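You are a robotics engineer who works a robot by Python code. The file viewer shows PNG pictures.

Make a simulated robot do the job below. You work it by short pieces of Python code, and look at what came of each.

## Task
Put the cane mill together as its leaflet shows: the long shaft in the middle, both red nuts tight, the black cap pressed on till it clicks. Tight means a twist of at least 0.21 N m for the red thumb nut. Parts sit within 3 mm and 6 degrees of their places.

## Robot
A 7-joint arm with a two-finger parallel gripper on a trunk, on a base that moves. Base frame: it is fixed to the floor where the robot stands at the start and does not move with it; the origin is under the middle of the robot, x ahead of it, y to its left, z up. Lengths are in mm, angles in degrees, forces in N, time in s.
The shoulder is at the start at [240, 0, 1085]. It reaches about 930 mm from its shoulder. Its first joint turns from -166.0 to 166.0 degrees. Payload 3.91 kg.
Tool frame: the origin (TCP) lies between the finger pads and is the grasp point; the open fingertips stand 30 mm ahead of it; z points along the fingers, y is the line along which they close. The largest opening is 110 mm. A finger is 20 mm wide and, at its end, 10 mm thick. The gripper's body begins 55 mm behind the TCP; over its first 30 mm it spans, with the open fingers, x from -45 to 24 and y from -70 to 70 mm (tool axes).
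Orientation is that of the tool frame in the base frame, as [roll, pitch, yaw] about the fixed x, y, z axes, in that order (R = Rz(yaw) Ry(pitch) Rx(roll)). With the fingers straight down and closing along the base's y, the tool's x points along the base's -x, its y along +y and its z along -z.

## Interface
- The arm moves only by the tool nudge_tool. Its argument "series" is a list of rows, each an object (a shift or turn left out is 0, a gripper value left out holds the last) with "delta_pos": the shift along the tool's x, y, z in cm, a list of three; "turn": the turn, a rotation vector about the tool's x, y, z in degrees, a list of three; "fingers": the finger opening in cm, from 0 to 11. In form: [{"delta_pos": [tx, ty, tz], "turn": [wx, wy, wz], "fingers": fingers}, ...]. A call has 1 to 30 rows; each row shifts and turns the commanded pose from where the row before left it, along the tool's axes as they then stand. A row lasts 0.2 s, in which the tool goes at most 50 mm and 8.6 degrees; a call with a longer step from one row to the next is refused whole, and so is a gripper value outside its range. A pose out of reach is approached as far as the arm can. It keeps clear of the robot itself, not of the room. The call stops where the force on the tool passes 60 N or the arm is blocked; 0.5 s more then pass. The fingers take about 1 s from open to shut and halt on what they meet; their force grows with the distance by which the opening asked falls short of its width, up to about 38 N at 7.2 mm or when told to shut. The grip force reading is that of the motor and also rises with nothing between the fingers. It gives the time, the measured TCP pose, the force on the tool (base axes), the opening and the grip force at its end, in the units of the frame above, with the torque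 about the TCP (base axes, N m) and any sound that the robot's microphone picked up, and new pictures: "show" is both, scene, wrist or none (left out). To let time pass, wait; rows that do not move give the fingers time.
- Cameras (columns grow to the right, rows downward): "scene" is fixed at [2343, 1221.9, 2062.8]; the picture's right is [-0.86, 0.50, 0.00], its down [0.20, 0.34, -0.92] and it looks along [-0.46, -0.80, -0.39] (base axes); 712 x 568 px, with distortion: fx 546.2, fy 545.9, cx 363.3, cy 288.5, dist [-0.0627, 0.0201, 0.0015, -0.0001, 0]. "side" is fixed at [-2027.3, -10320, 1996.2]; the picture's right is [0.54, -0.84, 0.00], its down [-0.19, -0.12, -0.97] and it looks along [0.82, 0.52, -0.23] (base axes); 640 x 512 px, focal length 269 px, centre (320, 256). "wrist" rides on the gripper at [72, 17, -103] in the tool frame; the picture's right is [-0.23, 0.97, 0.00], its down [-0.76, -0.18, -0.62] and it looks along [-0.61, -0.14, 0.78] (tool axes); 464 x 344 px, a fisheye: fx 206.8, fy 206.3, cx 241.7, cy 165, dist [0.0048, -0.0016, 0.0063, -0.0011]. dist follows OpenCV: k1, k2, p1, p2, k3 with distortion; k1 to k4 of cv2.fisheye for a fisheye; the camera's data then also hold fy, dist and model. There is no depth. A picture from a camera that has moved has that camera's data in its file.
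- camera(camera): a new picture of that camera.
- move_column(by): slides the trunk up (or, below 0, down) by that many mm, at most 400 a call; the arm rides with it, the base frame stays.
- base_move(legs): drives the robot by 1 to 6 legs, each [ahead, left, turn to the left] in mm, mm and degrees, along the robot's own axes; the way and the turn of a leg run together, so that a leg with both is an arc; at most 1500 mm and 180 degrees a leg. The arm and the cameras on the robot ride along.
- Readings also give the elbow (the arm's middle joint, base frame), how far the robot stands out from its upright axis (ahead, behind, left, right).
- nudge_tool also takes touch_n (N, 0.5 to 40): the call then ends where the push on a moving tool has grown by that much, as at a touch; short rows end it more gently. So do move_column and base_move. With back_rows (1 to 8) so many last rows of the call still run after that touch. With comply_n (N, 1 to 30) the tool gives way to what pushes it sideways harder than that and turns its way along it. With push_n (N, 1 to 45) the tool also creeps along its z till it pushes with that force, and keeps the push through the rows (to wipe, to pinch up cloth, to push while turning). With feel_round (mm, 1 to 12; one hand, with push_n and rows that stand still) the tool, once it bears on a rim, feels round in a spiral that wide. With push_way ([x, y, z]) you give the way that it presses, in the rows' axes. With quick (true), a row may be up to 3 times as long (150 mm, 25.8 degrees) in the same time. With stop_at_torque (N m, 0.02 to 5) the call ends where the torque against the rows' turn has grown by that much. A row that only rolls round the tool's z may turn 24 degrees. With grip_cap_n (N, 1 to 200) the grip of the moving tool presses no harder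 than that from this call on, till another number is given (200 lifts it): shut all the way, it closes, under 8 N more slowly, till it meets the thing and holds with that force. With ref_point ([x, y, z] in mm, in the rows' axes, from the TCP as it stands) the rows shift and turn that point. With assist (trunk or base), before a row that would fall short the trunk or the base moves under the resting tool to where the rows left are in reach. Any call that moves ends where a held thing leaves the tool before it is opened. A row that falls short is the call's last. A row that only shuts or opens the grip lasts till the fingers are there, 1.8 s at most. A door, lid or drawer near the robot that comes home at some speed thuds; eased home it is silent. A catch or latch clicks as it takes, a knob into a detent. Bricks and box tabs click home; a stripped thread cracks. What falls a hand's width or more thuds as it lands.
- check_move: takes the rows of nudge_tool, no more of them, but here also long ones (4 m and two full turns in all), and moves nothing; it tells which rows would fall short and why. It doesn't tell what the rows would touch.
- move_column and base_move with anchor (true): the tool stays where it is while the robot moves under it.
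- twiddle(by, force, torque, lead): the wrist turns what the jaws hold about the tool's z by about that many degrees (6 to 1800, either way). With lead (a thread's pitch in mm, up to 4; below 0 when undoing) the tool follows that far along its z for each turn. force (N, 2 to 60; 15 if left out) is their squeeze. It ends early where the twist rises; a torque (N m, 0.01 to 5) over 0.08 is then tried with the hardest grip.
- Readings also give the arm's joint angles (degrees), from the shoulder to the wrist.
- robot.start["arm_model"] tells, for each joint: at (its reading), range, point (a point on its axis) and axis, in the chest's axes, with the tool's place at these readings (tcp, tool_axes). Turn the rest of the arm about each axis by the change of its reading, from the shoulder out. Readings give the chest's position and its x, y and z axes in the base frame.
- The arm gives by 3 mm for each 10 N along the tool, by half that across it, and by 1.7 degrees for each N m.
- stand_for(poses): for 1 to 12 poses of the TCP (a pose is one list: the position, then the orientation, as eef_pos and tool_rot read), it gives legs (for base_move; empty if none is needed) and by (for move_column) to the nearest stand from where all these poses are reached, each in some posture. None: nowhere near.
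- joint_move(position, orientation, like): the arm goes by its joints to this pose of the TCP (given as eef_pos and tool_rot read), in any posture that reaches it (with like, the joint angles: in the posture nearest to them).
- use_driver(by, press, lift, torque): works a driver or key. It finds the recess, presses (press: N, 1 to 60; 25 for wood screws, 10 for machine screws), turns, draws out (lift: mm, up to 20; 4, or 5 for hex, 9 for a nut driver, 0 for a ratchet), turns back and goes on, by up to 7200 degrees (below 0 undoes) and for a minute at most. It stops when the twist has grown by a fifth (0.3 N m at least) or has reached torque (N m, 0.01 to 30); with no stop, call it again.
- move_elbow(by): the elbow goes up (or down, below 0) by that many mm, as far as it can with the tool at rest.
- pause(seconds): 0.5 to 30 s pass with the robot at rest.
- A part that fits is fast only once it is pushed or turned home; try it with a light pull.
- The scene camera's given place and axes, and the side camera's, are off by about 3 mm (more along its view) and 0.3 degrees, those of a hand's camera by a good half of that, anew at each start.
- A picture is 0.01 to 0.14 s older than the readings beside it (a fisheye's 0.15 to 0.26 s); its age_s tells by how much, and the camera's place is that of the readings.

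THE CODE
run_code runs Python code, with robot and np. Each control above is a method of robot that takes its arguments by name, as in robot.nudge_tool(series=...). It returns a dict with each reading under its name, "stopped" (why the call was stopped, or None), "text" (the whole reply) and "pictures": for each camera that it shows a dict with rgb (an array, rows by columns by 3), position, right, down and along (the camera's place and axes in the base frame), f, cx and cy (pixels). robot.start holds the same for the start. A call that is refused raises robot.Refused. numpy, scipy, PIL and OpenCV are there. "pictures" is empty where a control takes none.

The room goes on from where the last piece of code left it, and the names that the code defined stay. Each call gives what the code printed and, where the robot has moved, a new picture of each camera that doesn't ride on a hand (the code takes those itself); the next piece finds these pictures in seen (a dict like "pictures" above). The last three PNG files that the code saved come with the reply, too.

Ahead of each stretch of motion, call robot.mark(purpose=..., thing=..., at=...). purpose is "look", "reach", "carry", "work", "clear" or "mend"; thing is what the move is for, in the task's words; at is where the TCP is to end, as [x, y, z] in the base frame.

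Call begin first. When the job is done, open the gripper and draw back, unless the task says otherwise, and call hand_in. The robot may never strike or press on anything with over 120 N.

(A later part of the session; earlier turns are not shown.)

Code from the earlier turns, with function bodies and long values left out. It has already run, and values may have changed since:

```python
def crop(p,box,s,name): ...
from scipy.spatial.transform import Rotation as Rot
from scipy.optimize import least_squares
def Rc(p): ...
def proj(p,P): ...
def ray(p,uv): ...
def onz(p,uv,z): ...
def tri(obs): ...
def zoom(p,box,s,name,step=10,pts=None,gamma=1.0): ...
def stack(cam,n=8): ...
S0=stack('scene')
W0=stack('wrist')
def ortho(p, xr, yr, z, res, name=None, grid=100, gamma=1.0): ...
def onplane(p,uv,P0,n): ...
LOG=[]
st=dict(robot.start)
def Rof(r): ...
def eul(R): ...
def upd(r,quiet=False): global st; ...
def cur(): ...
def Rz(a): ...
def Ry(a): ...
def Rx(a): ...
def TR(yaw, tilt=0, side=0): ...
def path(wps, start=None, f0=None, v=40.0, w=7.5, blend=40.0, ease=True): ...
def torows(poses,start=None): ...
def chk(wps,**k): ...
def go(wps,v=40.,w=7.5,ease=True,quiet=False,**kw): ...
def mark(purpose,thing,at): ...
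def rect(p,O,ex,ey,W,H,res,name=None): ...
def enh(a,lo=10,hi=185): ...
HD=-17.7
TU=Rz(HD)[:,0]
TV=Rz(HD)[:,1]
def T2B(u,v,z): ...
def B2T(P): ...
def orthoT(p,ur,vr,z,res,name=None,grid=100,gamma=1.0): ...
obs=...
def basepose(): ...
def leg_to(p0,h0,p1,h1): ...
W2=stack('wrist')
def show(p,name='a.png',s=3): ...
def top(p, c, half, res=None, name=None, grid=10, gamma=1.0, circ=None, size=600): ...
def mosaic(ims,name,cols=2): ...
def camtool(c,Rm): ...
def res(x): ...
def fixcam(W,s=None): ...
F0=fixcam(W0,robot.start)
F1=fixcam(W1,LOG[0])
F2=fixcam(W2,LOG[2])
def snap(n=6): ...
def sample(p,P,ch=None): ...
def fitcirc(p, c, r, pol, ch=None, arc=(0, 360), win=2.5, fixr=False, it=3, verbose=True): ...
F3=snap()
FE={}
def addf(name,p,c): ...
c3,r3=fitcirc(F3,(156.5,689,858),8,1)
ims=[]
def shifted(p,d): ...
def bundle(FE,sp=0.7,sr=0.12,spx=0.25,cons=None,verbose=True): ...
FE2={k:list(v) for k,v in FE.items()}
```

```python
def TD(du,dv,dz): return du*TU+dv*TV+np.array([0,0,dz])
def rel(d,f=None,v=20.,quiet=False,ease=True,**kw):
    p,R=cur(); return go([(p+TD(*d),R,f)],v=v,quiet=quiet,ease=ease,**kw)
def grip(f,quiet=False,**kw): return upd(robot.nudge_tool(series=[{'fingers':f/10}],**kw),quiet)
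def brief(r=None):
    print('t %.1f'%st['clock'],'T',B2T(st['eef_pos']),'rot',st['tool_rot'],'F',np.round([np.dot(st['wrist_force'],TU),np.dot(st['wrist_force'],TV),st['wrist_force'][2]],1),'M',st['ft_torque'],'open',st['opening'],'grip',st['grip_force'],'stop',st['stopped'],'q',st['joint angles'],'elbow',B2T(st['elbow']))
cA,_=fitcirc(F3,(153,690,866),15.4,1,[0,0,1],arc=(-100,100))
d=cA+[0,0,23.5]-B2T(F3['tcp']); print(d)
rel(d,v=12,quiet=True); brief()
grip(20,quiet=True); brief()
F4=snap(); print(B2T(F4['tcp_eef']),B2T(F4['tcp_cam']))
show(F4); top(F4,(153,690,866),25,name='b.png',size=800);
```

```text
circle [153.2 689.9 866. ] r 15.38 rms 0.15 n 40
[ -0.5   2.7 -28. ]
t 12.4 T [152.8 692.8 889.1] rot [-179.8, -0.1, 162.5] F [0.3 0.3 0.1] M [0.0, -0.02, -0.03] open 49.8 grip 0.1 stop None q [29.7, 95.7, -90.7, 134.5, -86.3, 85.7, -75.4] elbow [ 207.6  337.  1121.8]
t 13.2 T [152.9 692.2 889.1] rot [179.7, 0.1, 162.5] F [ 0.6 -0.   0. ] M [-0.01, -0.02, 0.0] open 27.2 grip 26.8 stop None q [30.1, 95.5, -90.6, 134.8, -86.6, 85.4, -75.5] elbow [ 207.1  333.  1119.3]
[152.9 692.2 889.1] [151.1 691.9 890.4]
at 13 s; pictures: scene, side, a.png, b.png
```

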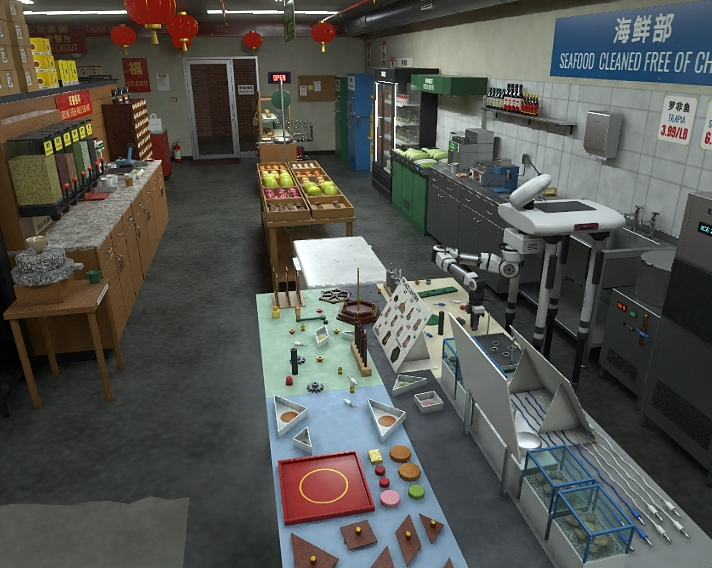

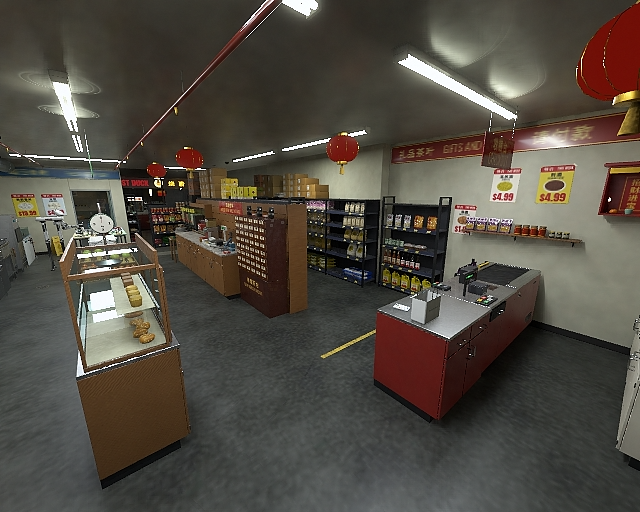

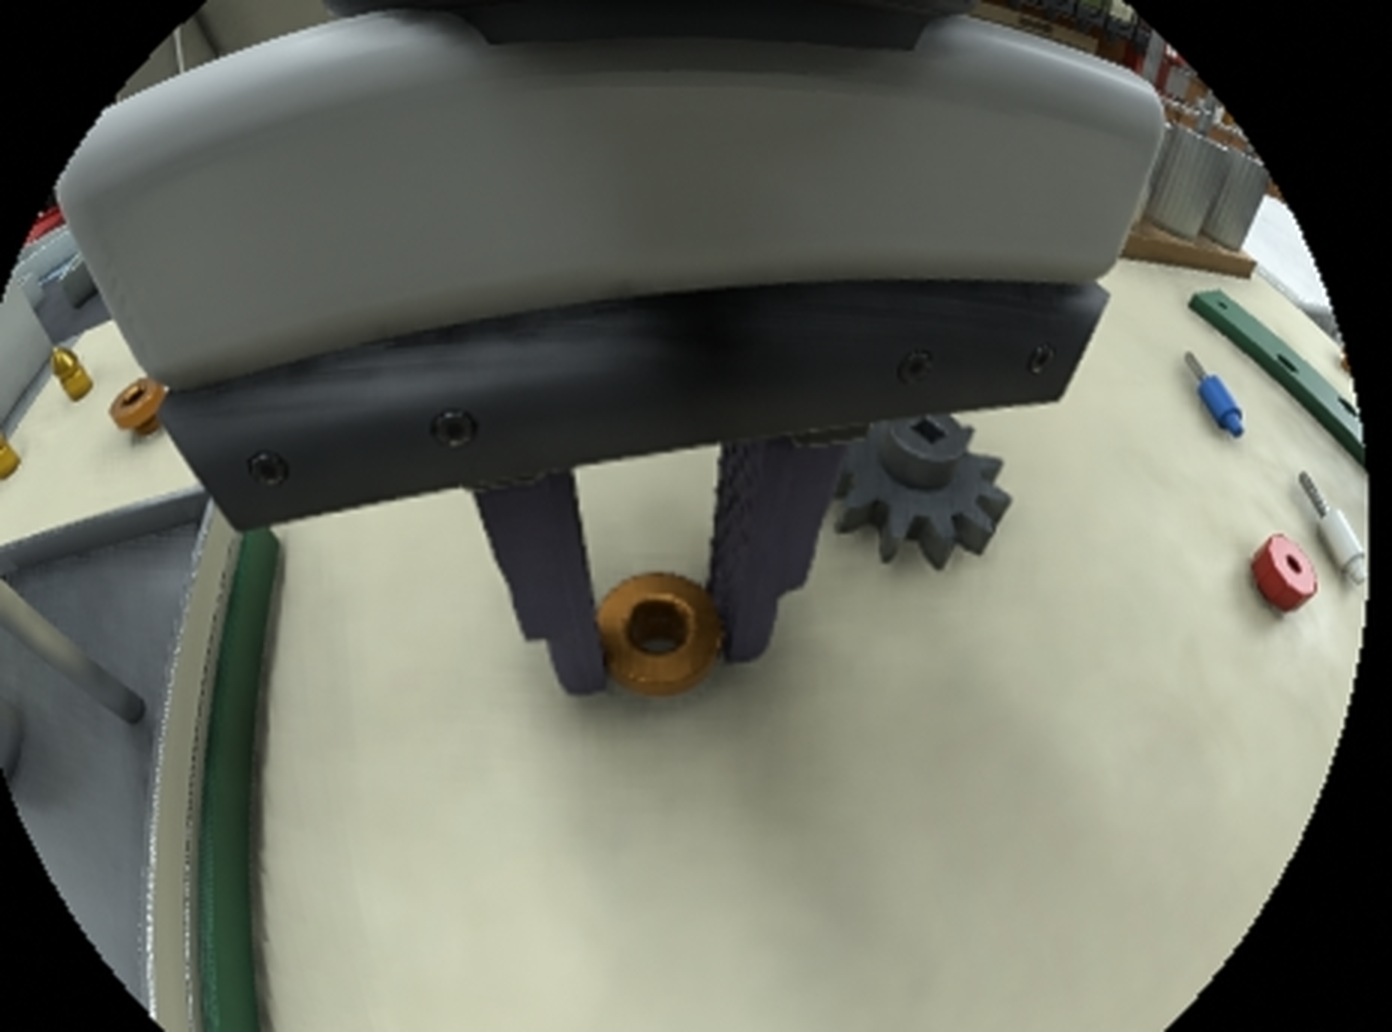

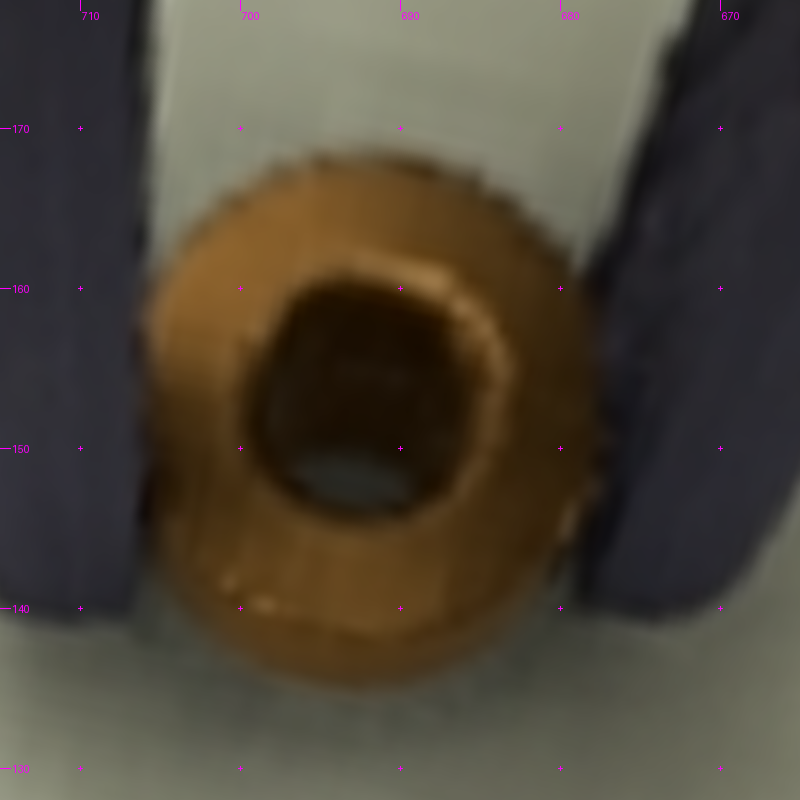

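```python
CMD=[F4['tcp'].copy(),TR(-17.5)]
def path(wps,start,v=40.,w=7.5,sm=2.0,tail=1):
    P=[np.array(start[0],float)]; Rs=[start[1]]; F=[None]; V=[v]
    for q in wps:
        P.append(np.array(q[0],float)); Rs.append(q[1] if len(q)>1 and q[1] is not None else Rs[-1]); F.append(q[2] if len(q)>2 and q[2] is not None else F[-1]); V.append(q[3] if len(q)>3 else v)
    T=[0]
    for i in range(1,len(P)):
        a=np.degrees(Rot.from_matrix(Rs[i-1].T@Rs[i]).magnitude()); T.append(T[-1]+max(np.linalg.norm(P[i]-P[i-1])/V[i],a/w,1e-3))
    T=np.array(T)
    def at(t):
        t=min(max(t,0),T[-1]); i=min(np.searchsorted(T,t,side='right'),len(T)-1); s=(t-T[i-1])/(T[i]-T[i-1])
        return P[i-1]+s*(P[i]-P[i-1]), Rs[i-1]@Rot.from_rotvec(s*Rot.from_matrix(Rs[i-1].T@Rs[i]).as_rotvec()).as_matrix(), F[i]
    if T[-1]<1.2: sm=0
    n=max(int(np.ceil(T[-1]+sm-1e-6)),1); out=[]
    for k in range(1,n+1):
        t=k/n*(T[-1]+sm); ts=t-np.linspace(0,sm,9) if sm>0 else [t]
        qs=[at(x) for x in ts]
        out.append((np.mean([q[0] for q in qs],0),Rot.from_matrix(np.array([q[1] for q in qs])).mean().as_matrix(),qs[len(qs)//2][2]))
    return out+[out[-1]]*tail
def rebase(keepR=False):
    p,R=cur(); CMD[0]=p
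    if not keepR: CMD[1]=R
def go(wps,v=40.,w=7.5,sm=2.0,tail=1,**kw):
    ps=path(wps,CMD,v=v,w=w,sm=sm,tail=tail); rows=torows(ps,CMD)
    for i in range(0,len(rows),30):
        r=robot.nudge_tool(series=rows[i:i+30],**kw); upd(r,True)
        CMD[0],CMD[1]=ps[min(i+29,len(ps)-1)][:2]
        extra=[l for l in r['text'].split('\n') if l.split(':')[0] not in KNOWN]
        if extra: print('  >>',' | '.join(extra))
        if r['stopped']: print('STOPPED',r['stopped']); break
    e=np.array(st['eef_pos'])-CMD[0]; eR=Rot.from_matrix(cur()[1]@CMD[1].T).as_rotvec(degrees=True)
    brief(); print('   err',np.round([e@TU,e@TV,e[2]],1),np.round([eR@TU,eR@TV,eR[2]],1))
    return r
KNOWN={'clock','eef_pos','tool_rot','wrist_force','ft_torque','opening','grip_force','joint angles','elbow',"joints allow a turn about the tool's z of",'trunk travel left (down, up)','robot x, y, heading','stands out','chest position','chest axes'}
def rel(d,f=None,v=20.,R=None,**kw): return go([(CMD[0]+TD(*d),R,f)],v=v,**kw)
def chk(wps):
    R=CMD[1]; ps=[]
    for q in wps: R=q[1] if len(q)>1 and q[1] is not None else R; ps.append((np.array(q[0],float),R,None))
    r=robot.check_move(series=torows(ps,CMD)); print(r['text']); return r
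def intool(p,P): return p['R'].T@(np.array(P)-p['tcp'])
RB=TR(HD+62)
seat={'R':np.array([135.5,897.4,888.4]),'M':np.array([165.1,949.7,888.4]),'L':np.array([134.7,1001.4,888.4]),'D':np.array([77.9,949.2,882.5])}
wp=[(T2B(152,692,930),None),(T2B(145,740,1075),TR(HD+30)),(T2B(135.5,897.4,1075),RB),(T2B(135.5,897.4,962),RB,None,30)]
chk(wp)
mark('carry','bush',T2B(135.5,897.4,919))
go(wp)
F5=snap(); print(B2T(F5['tcp_eef']),B2T(F5['tcp_cam']))
show(F5); mosaic([top(F5,seat['R'],25),top(F5,seat['M'],25),top(F5,seat['L'],25),top(F5,seat['D'],25)],'b.png')
```

```text
every row is in reach
t 16.9 T [134.7 897.5 964. ] rot [180.0, 0.1, -135.9] F [0.4 0.3 0.8] M [0.02, 0.04, -0.01] open 27.0 grip 37.3 stop None q [-5.0, 97.4, -83.3, 105.1, -81.2, 94.4, -130.7] elbow [ 232.4  552.4 1135.5]
   err [-0.8  0.1  2. ] [ 0.1 -0.  -0.2]
[134.7 897.5 964. ] [135.3 896.9 965.2]
at 17 s; pictures: scene, side, a.png, b.png
```

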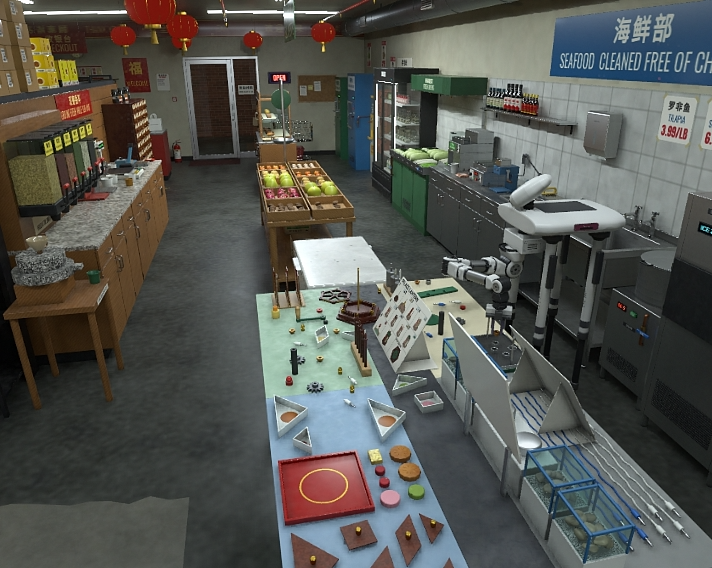

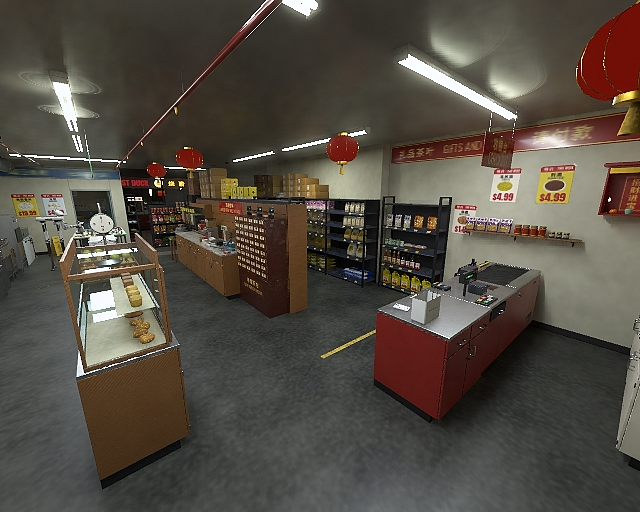

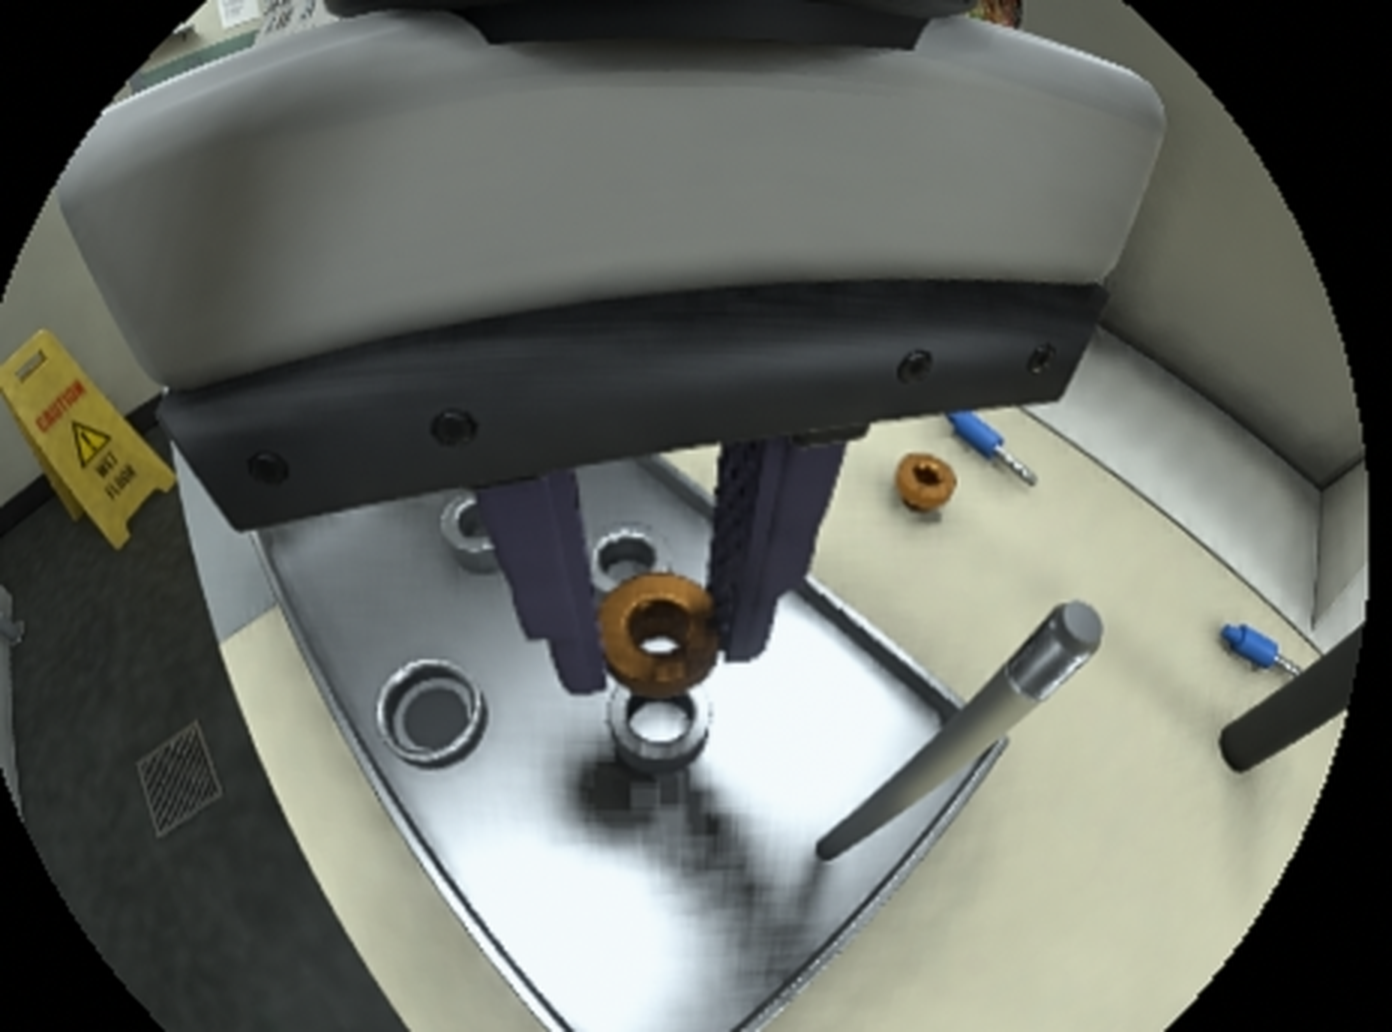

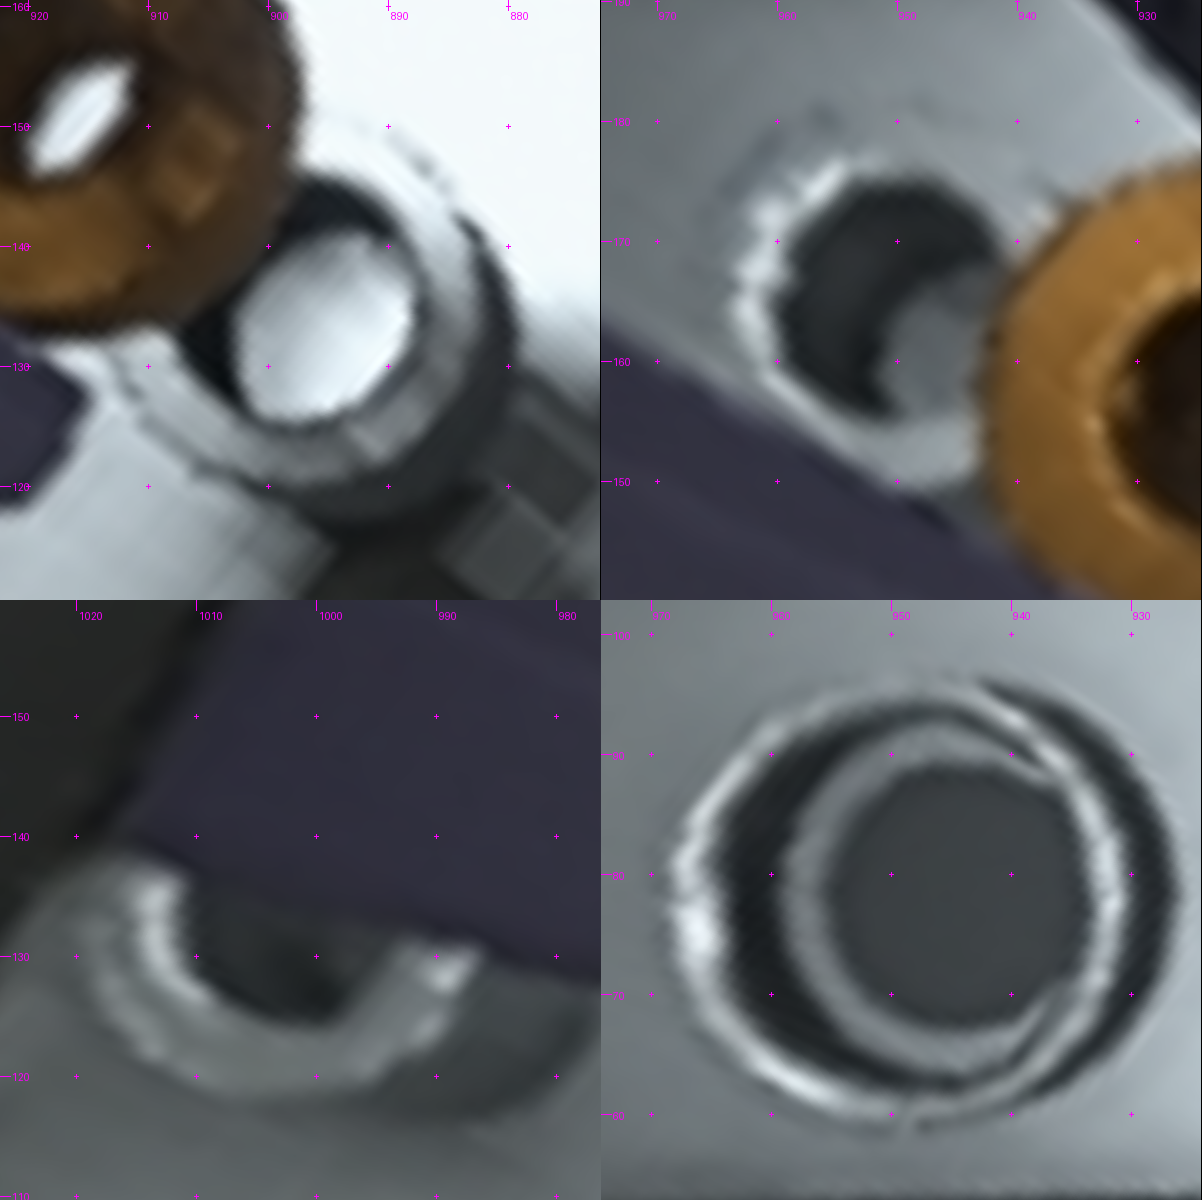

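```python
t=B2T(F5['tcp'])
cb,_=fitcirc(F5,t+[0,0,-23.5],15.2,1,[-1,0,1],arc=(-20,140))
cb2,_=fitcirc(F5,t+[0,0,-23.5],7.5,1)
cs,_=fitcirc(F5,seat['R'],10.3,1,arc=(-40,20),fixr=True,win=1.5)
cs2,_=fitcirc(F5,seat['R'],15,-1,arc=(150,300),win=1.5)
cm,_=fitcirc(F5,seat['M'],10.3,1,arc=(-50,180),win=1.5)
print(t,intool(F5,T2B(*cb)),intool(F5,T2B(*cb2)))
mosaic([top(F5,cb,25,circ=[(cb[0],cb[1],15.2),(cb2[0],cb2[1],7.5)]),top(F5,seat['R'],25,circ=[(135.5,897.6,10.4),(135.5,897.6,15.3)])],'b.png')
```

```text
circle [135.9 898.4 941.1] r 14.50 rms 0.15 n 32
circle [135.6 897.6 941.1] r 7.89 rms 0.34 n 61
circle [135.9 897.3 888.4] r 10.30 rms 0.13 n 9
circle [135.2 897.5 888.4] r 14.84 rms 0.11 n 30
circle [164.9 950.1 888.4] r 10.45 rms 0.28 n 46
[135.  897.2 964.6] [-1.4 -0.3 23.5] [-0.5 -0.3 23.5]
at 17 s; pictures: b.png
```

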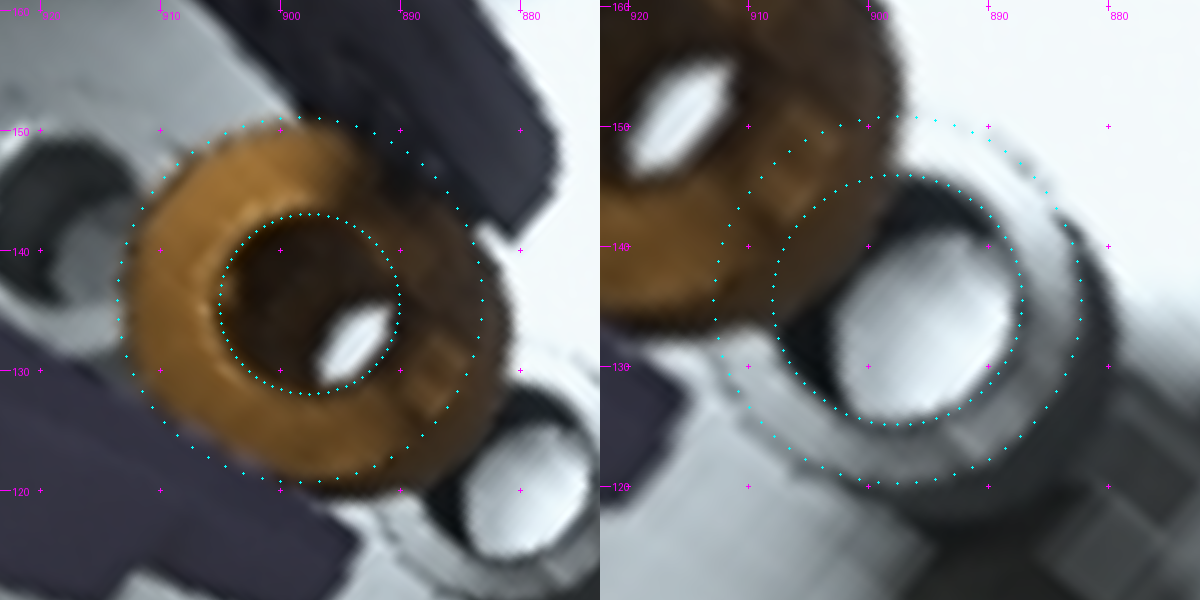

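```python
rel((-0.2,-0.2,-26),v=14,tail=0)
rel((0,0,-23),v=4,sm=0,tail=1,touch_n=5)
F6=snap(); print(B2T(F6['tcp'])); show(F6)
```

```text
t 18.0 T [136.4 896.8 935.7] rot [180.0, 0.0, -135.9] F [-0.1  0.5  0.4] M [-0.03, -0.01, -0.02] open 27.0 grip 37.1 stop None q [-4.8, 95.5, -85.9, 106.1, -83.6, 92.4, -130.3] elbow [ 236.9  548.9 1121.8]
   err [ 1.1 -0.4 -0.3] [ 0.   0.  -0.2]
  >> stopped in row 5: the force on the tool changed by as much as was asked; the commanded pose now lies on the row's line, as far along as the tool got
STOPPED stopped in row 5: the force on the tool changed by as much as was asked; the commanded pose now lies on the row's line, as far along as the tool got
t 19.4 T [135.3 897.9 927.4] rot [179.9, 0.1, -135.9] F [1.2 0.8 0.2] M [-0.01, -0.02, -0.02] open 27.0 grip 37.2 stop stopped in row 5: the force on the tool changed by as much as was asked; the commanded pose now lies on the row's line, as far along as the tool got q [-4.8, 94.9, -86.7, 106.2, -84.4, 91.6, -130.3] elbow [ 233.3  551.1 1118. ]
   err [ 0.   0.7 14.4] [ 0.1  0.  -0.2]
[135.9 896.7 927.9]
at 19 s; pictures: scene, side, a.png
```

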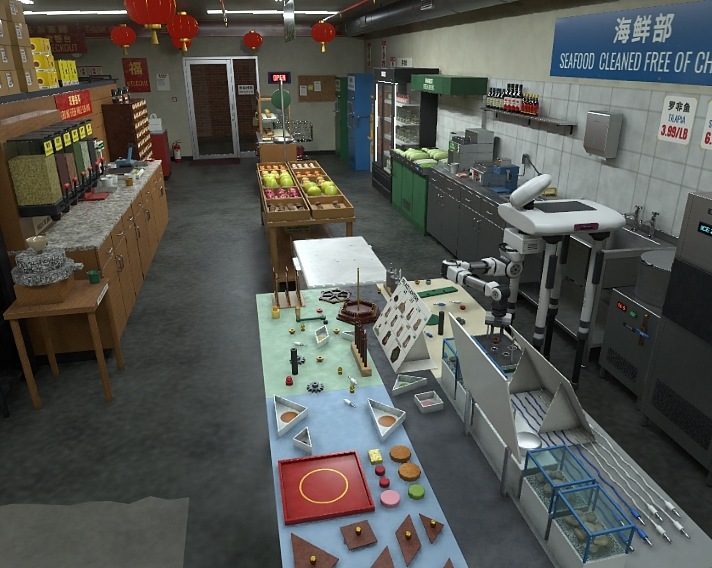

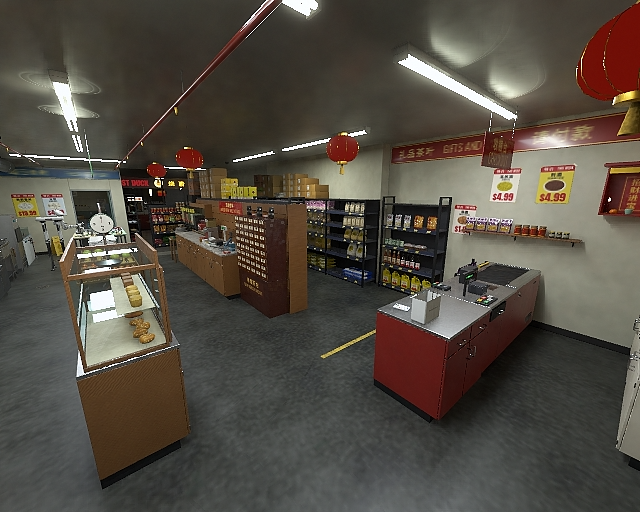

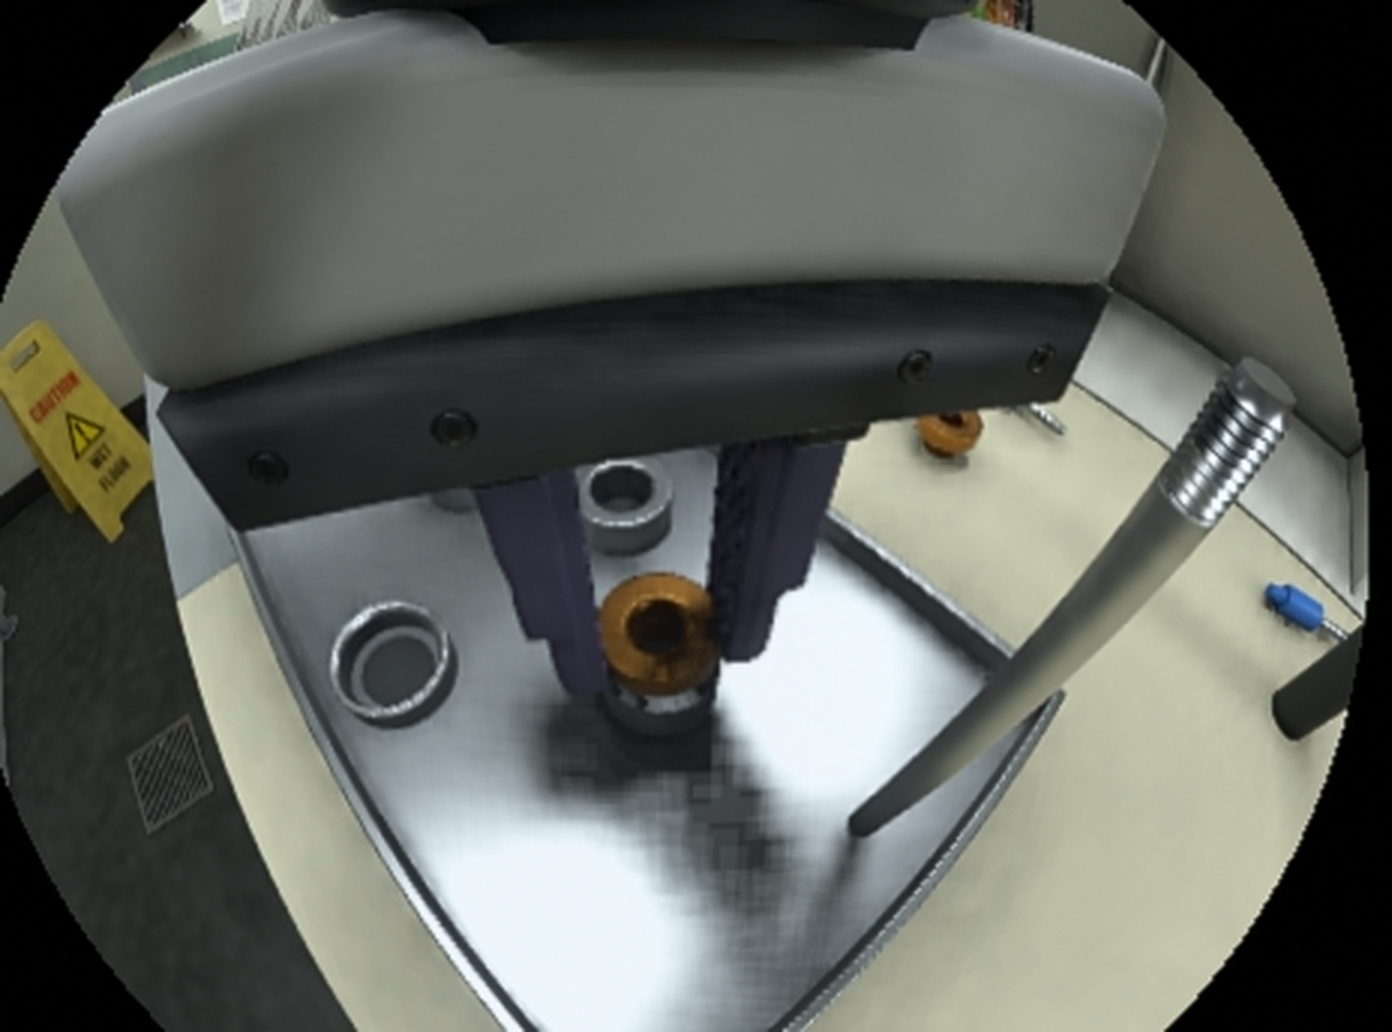

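```python
t=B2T(F6['tcp'])
cb2,_=fitcirc(F6,t+[0,0,-23.5],7.5,1)
cs2,_=fitcirc(F6,seat['R'],15,-1,arc=(170,270),win=1.5,fixr=True)
cm,_=fitcirc(F6,seat['M'],10.3,1,arc=(-50,180),win=1.5)
mosaic([top(F6,cb2,25,circ=[(cb2[0],cb2[1],15),(cb2[0],cb2[1],7.5)]),top(F6,seat['R'],25,circ=[(cb2[0],cb2[1],10.4),(cb2[0],cb2[1],15.)])],'b.png')
print(LOG[-1]['text'])
```

```text
circle [136.4 897.4 904.4] r 7.71 rms 0.34 n 54
circle [136.8 896.7 888.4] r 15.00 rms 0.19 n 15
circle [166.4 950.5 888.4] r 9.90 rms 0.18 n 46
clock: 19.4
eef_pos: [739.9, -344.7, 927.4]
tool_rot: [179.9, 0.1, -135.9]
wrist_force: [1.4, 0.4, 0.2]
ft_torque: [-0.01, -0.02, -0.02]
opening: 27.0
grip_force: 37.2
joint angles: [-4.8, 94.9, -86.7, 106.2, -84.4, 91.6, -130.3]
elbow: [727.8, -704.9, 1118.0]
joints allow a turn about the tool's z of: [310.0, -40.0]
trunk travel left (down, up): [-600.0, 82.0]
robot x, y, heading: [139.4, -592.0, -17.7]
stands out: [659.0, 340.0, 461.0, 340.0]
chest position: [275.6, -633.0, 1086.0]
chest axes: [[0.9538, -0.3003, 0.0001], [0.3003, 0.9538, 0.0001], [-0.0001, 0.0, 1.0]]
stopped in row 5: the force on the tool changed by as much as was asked; the commanded pose now lies on the row's line, as far along as the tool got
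at 19 s; pictures: b.png
```

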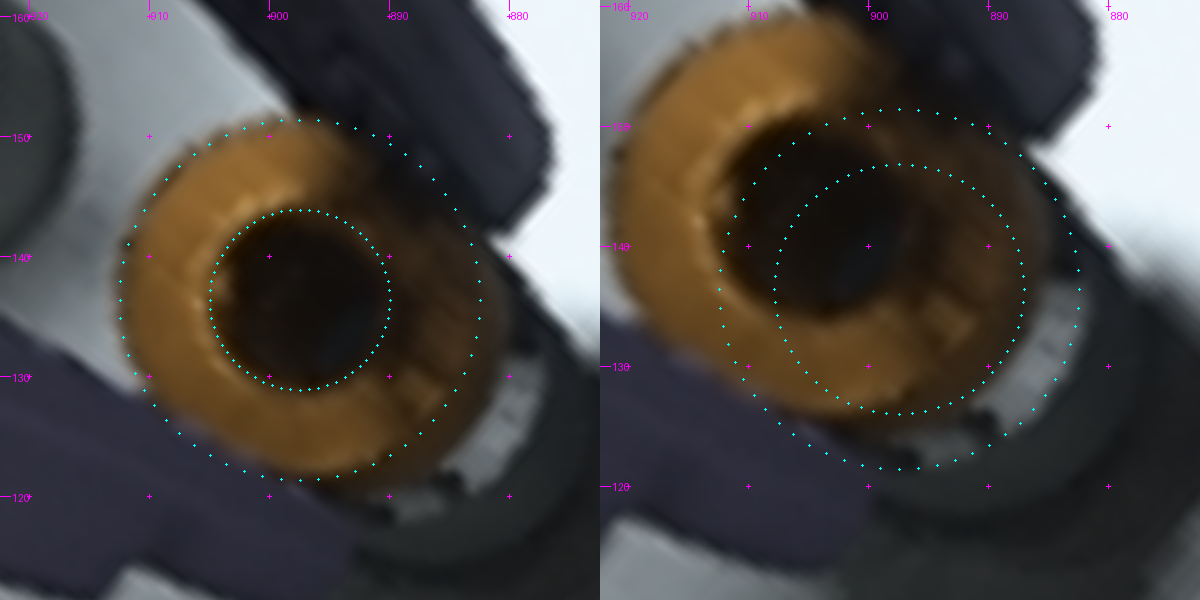

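```python
def setz(): CMD[0]=np.array([CMD[0][0],CMD[0][1],st['eef_pos'][2]])
def push(n,rows=5,series=None,**kw):
    r=robot.nudge_tool(series=series or [{'delta_pos':[0,0,0]}]*rows,push_n=n,**kw); upd(r,True)
    extra=[l for l in r['text'].split('\n') if l.split(':')[0] not in KNOWN]
    if extra: print('  >>',' | '.join(extra))
    brief(); return r
setz()
push(8,5)
F7=snap(); print(B2T(F7['tcp'])); show(F7)
```

```text
>> mean force: [3.47, 0.57, 1.87]
t 20.8 T [135.7 897.7 919.9] rot [180.0, 0.3, -136.0] F [3.9 2.5 2.4] M [0.07, -0.1, 0.0] open 27.0 grip 37.3 stop None q [-4.7, 94.4, -87.4, 106.5, -85.3, 91.0, -130.1] elbow [ 236.2  547.5 1114.7]
[135.7 896.8 920.2]
at 21 s; pictures: scene, side, a.png
```

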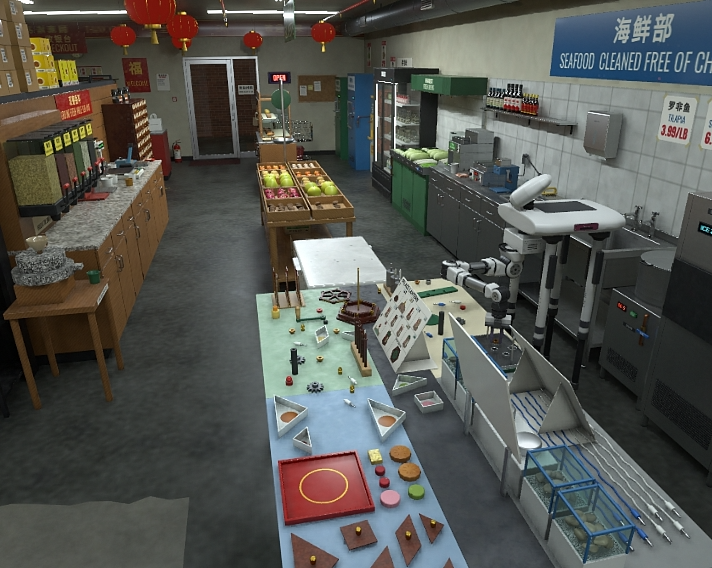

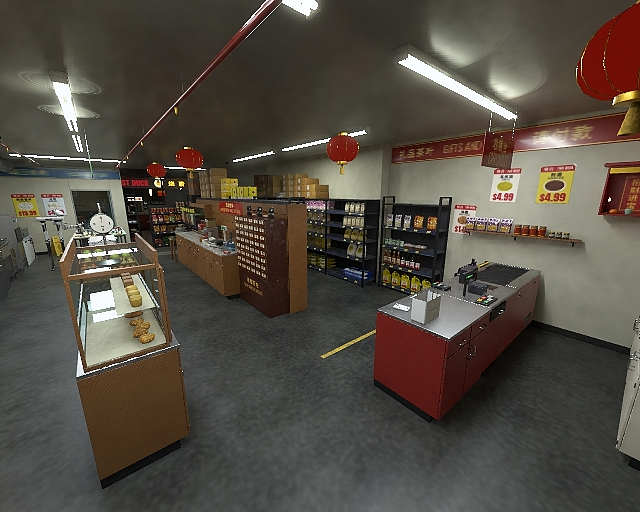

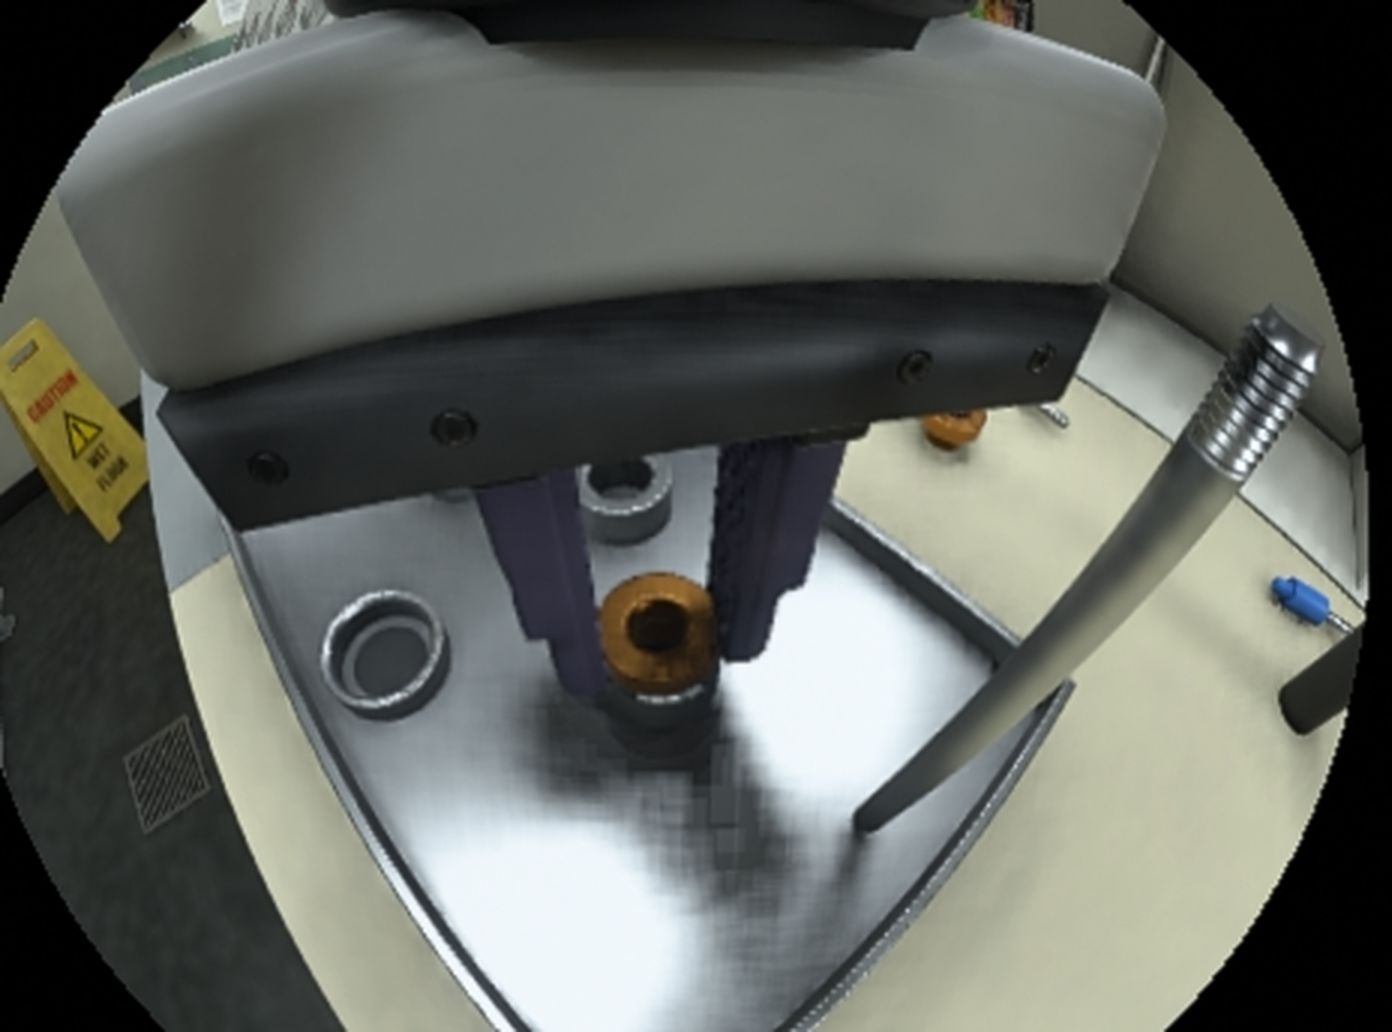

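```python
setz()
rel((0.6,0.4,-8),v=3,sm=0,tail=1,touch_n=10)
setz()
F7=snap(); print(B2T(F7['tcp'])); show(F7)
```

```text
>> stopped in row 3: the force on the tool changed by as much as was asked; the commanded pose now lies on the row's line, as far along as the tool got
STOPPED stopped in row 3: the force on the tool changed by as much as was asked; the commanded pose now lies on the row's line, as far along as the tool got
t 21.9 T [135.5 898.2 919.9] rot [-179.9, 0.2, -136.0] F [2.6 0.4 2.6] M [-0.02, -0.04, 0.04] open 27.0 grip 37.1 stop stopped in row 3: the force on the tool changed by as much as was asked; the commanded pose now lies on the row's line, as far along as the tool got q [-4.9, 94.5, -87.5, 106.3, -85.2, 91.1, -130.1] elbow [ 238.1  552.1 1116.3]
   err [-0.4  0.6  8. ] [ 0.1 -0.2 -0.3]
[135.6 897.5 920.5]
at 22 s; pictures: scene, side, a.png
```

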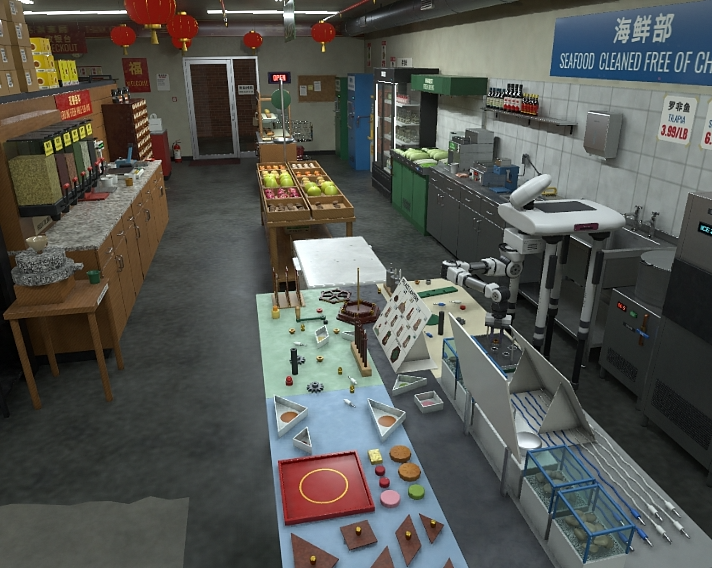

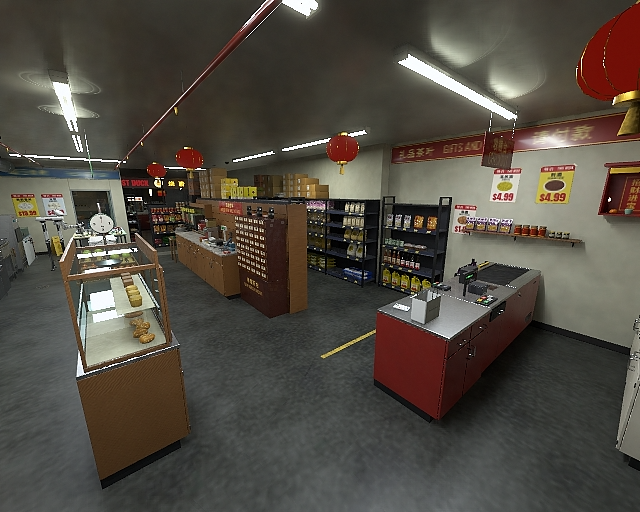

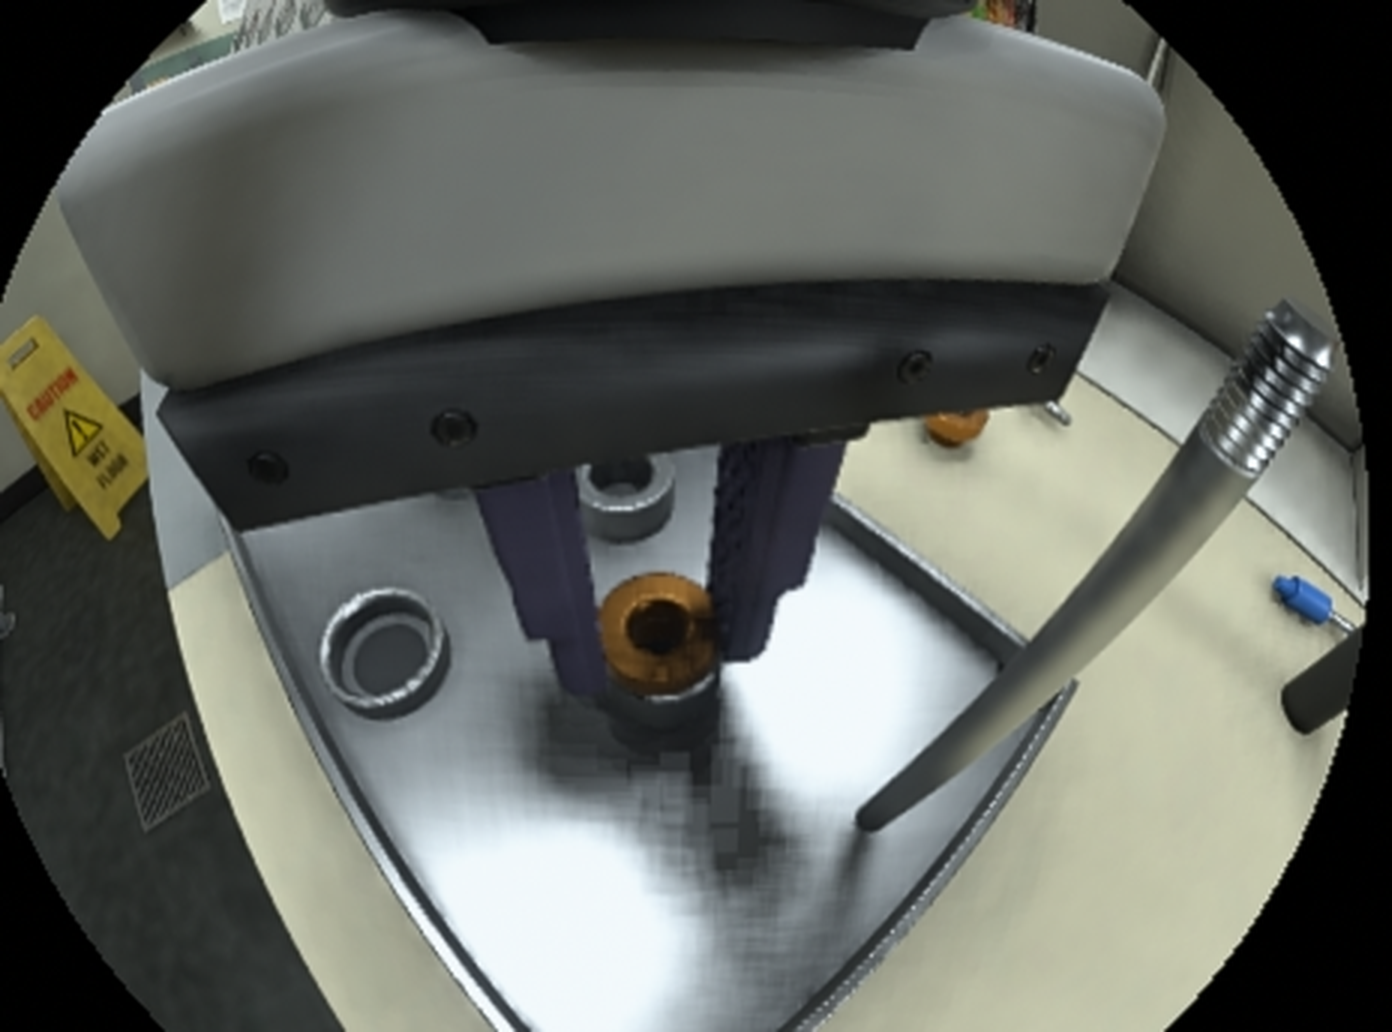

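```python
cB,_=fitcirc(F5,(313.3,908,866),15,1,[0,0,1],arc=(-60,110),fixr=True)
mark('clear','bush',CMD[0]+[0,0,48])
grip(42,quiet=True)
rel((0,0,48),v=30)
F8=snap(); print(B2T(F8['tcp'])); show(F8)
c8,_=fitcirc(F8,(135.5,897.5,896.5),15,1,[-1,0,1],arc=(-40,160),fixr=True)
c8b,_=fitcirc(F8,(135.5,897.5,896.5),7.7,1)
cB8,_=fitcirc(F8,(313.3,908,866),15,1,[0,0,1],arc=(-60,110),fixr=True)
mosaic([top(F8,c8,25,circ=[(c8[0],c8[1],15)]),top(F8,cB8,25,circ=[(cB8[0],cB8[1],15)])],'b.png')
S1=stack('scene'); zoom(S1,(470,315,530,375),14,'c.png');
```

```text
circle [315.1 908.1 866. ] r 15.00 rms 0.31 n 34
t 24.0 T [133.9 897.8 968.4] rot [180.0, 0.2, -136.0] F [-0.2 -0.4 -0.1] M [-0.03, 0.01, 0.0] open 41.8 grip 0.2 stop None q [-5.1, 98.0, -83.1, 105.0, -80.6, 94.4, -130.5] elbow [ 231.5  548.9 1140. ]
   err [-2.   0.2  0.5] [ 0.2 -0.1 -0.3]
[135.1 897.6 969.1]
circle [135.8 897.5 896.5] r 15.00 rms 0.32 n 40
circle [136.2 897.8 896.5] r 7.90 rms 0.22 n 72
circle [316.3 907.8 866. ] r 15.00 rms 0.31 n 34
at 24 s; pictures: scene, side, a.png, b.png, c.png
```

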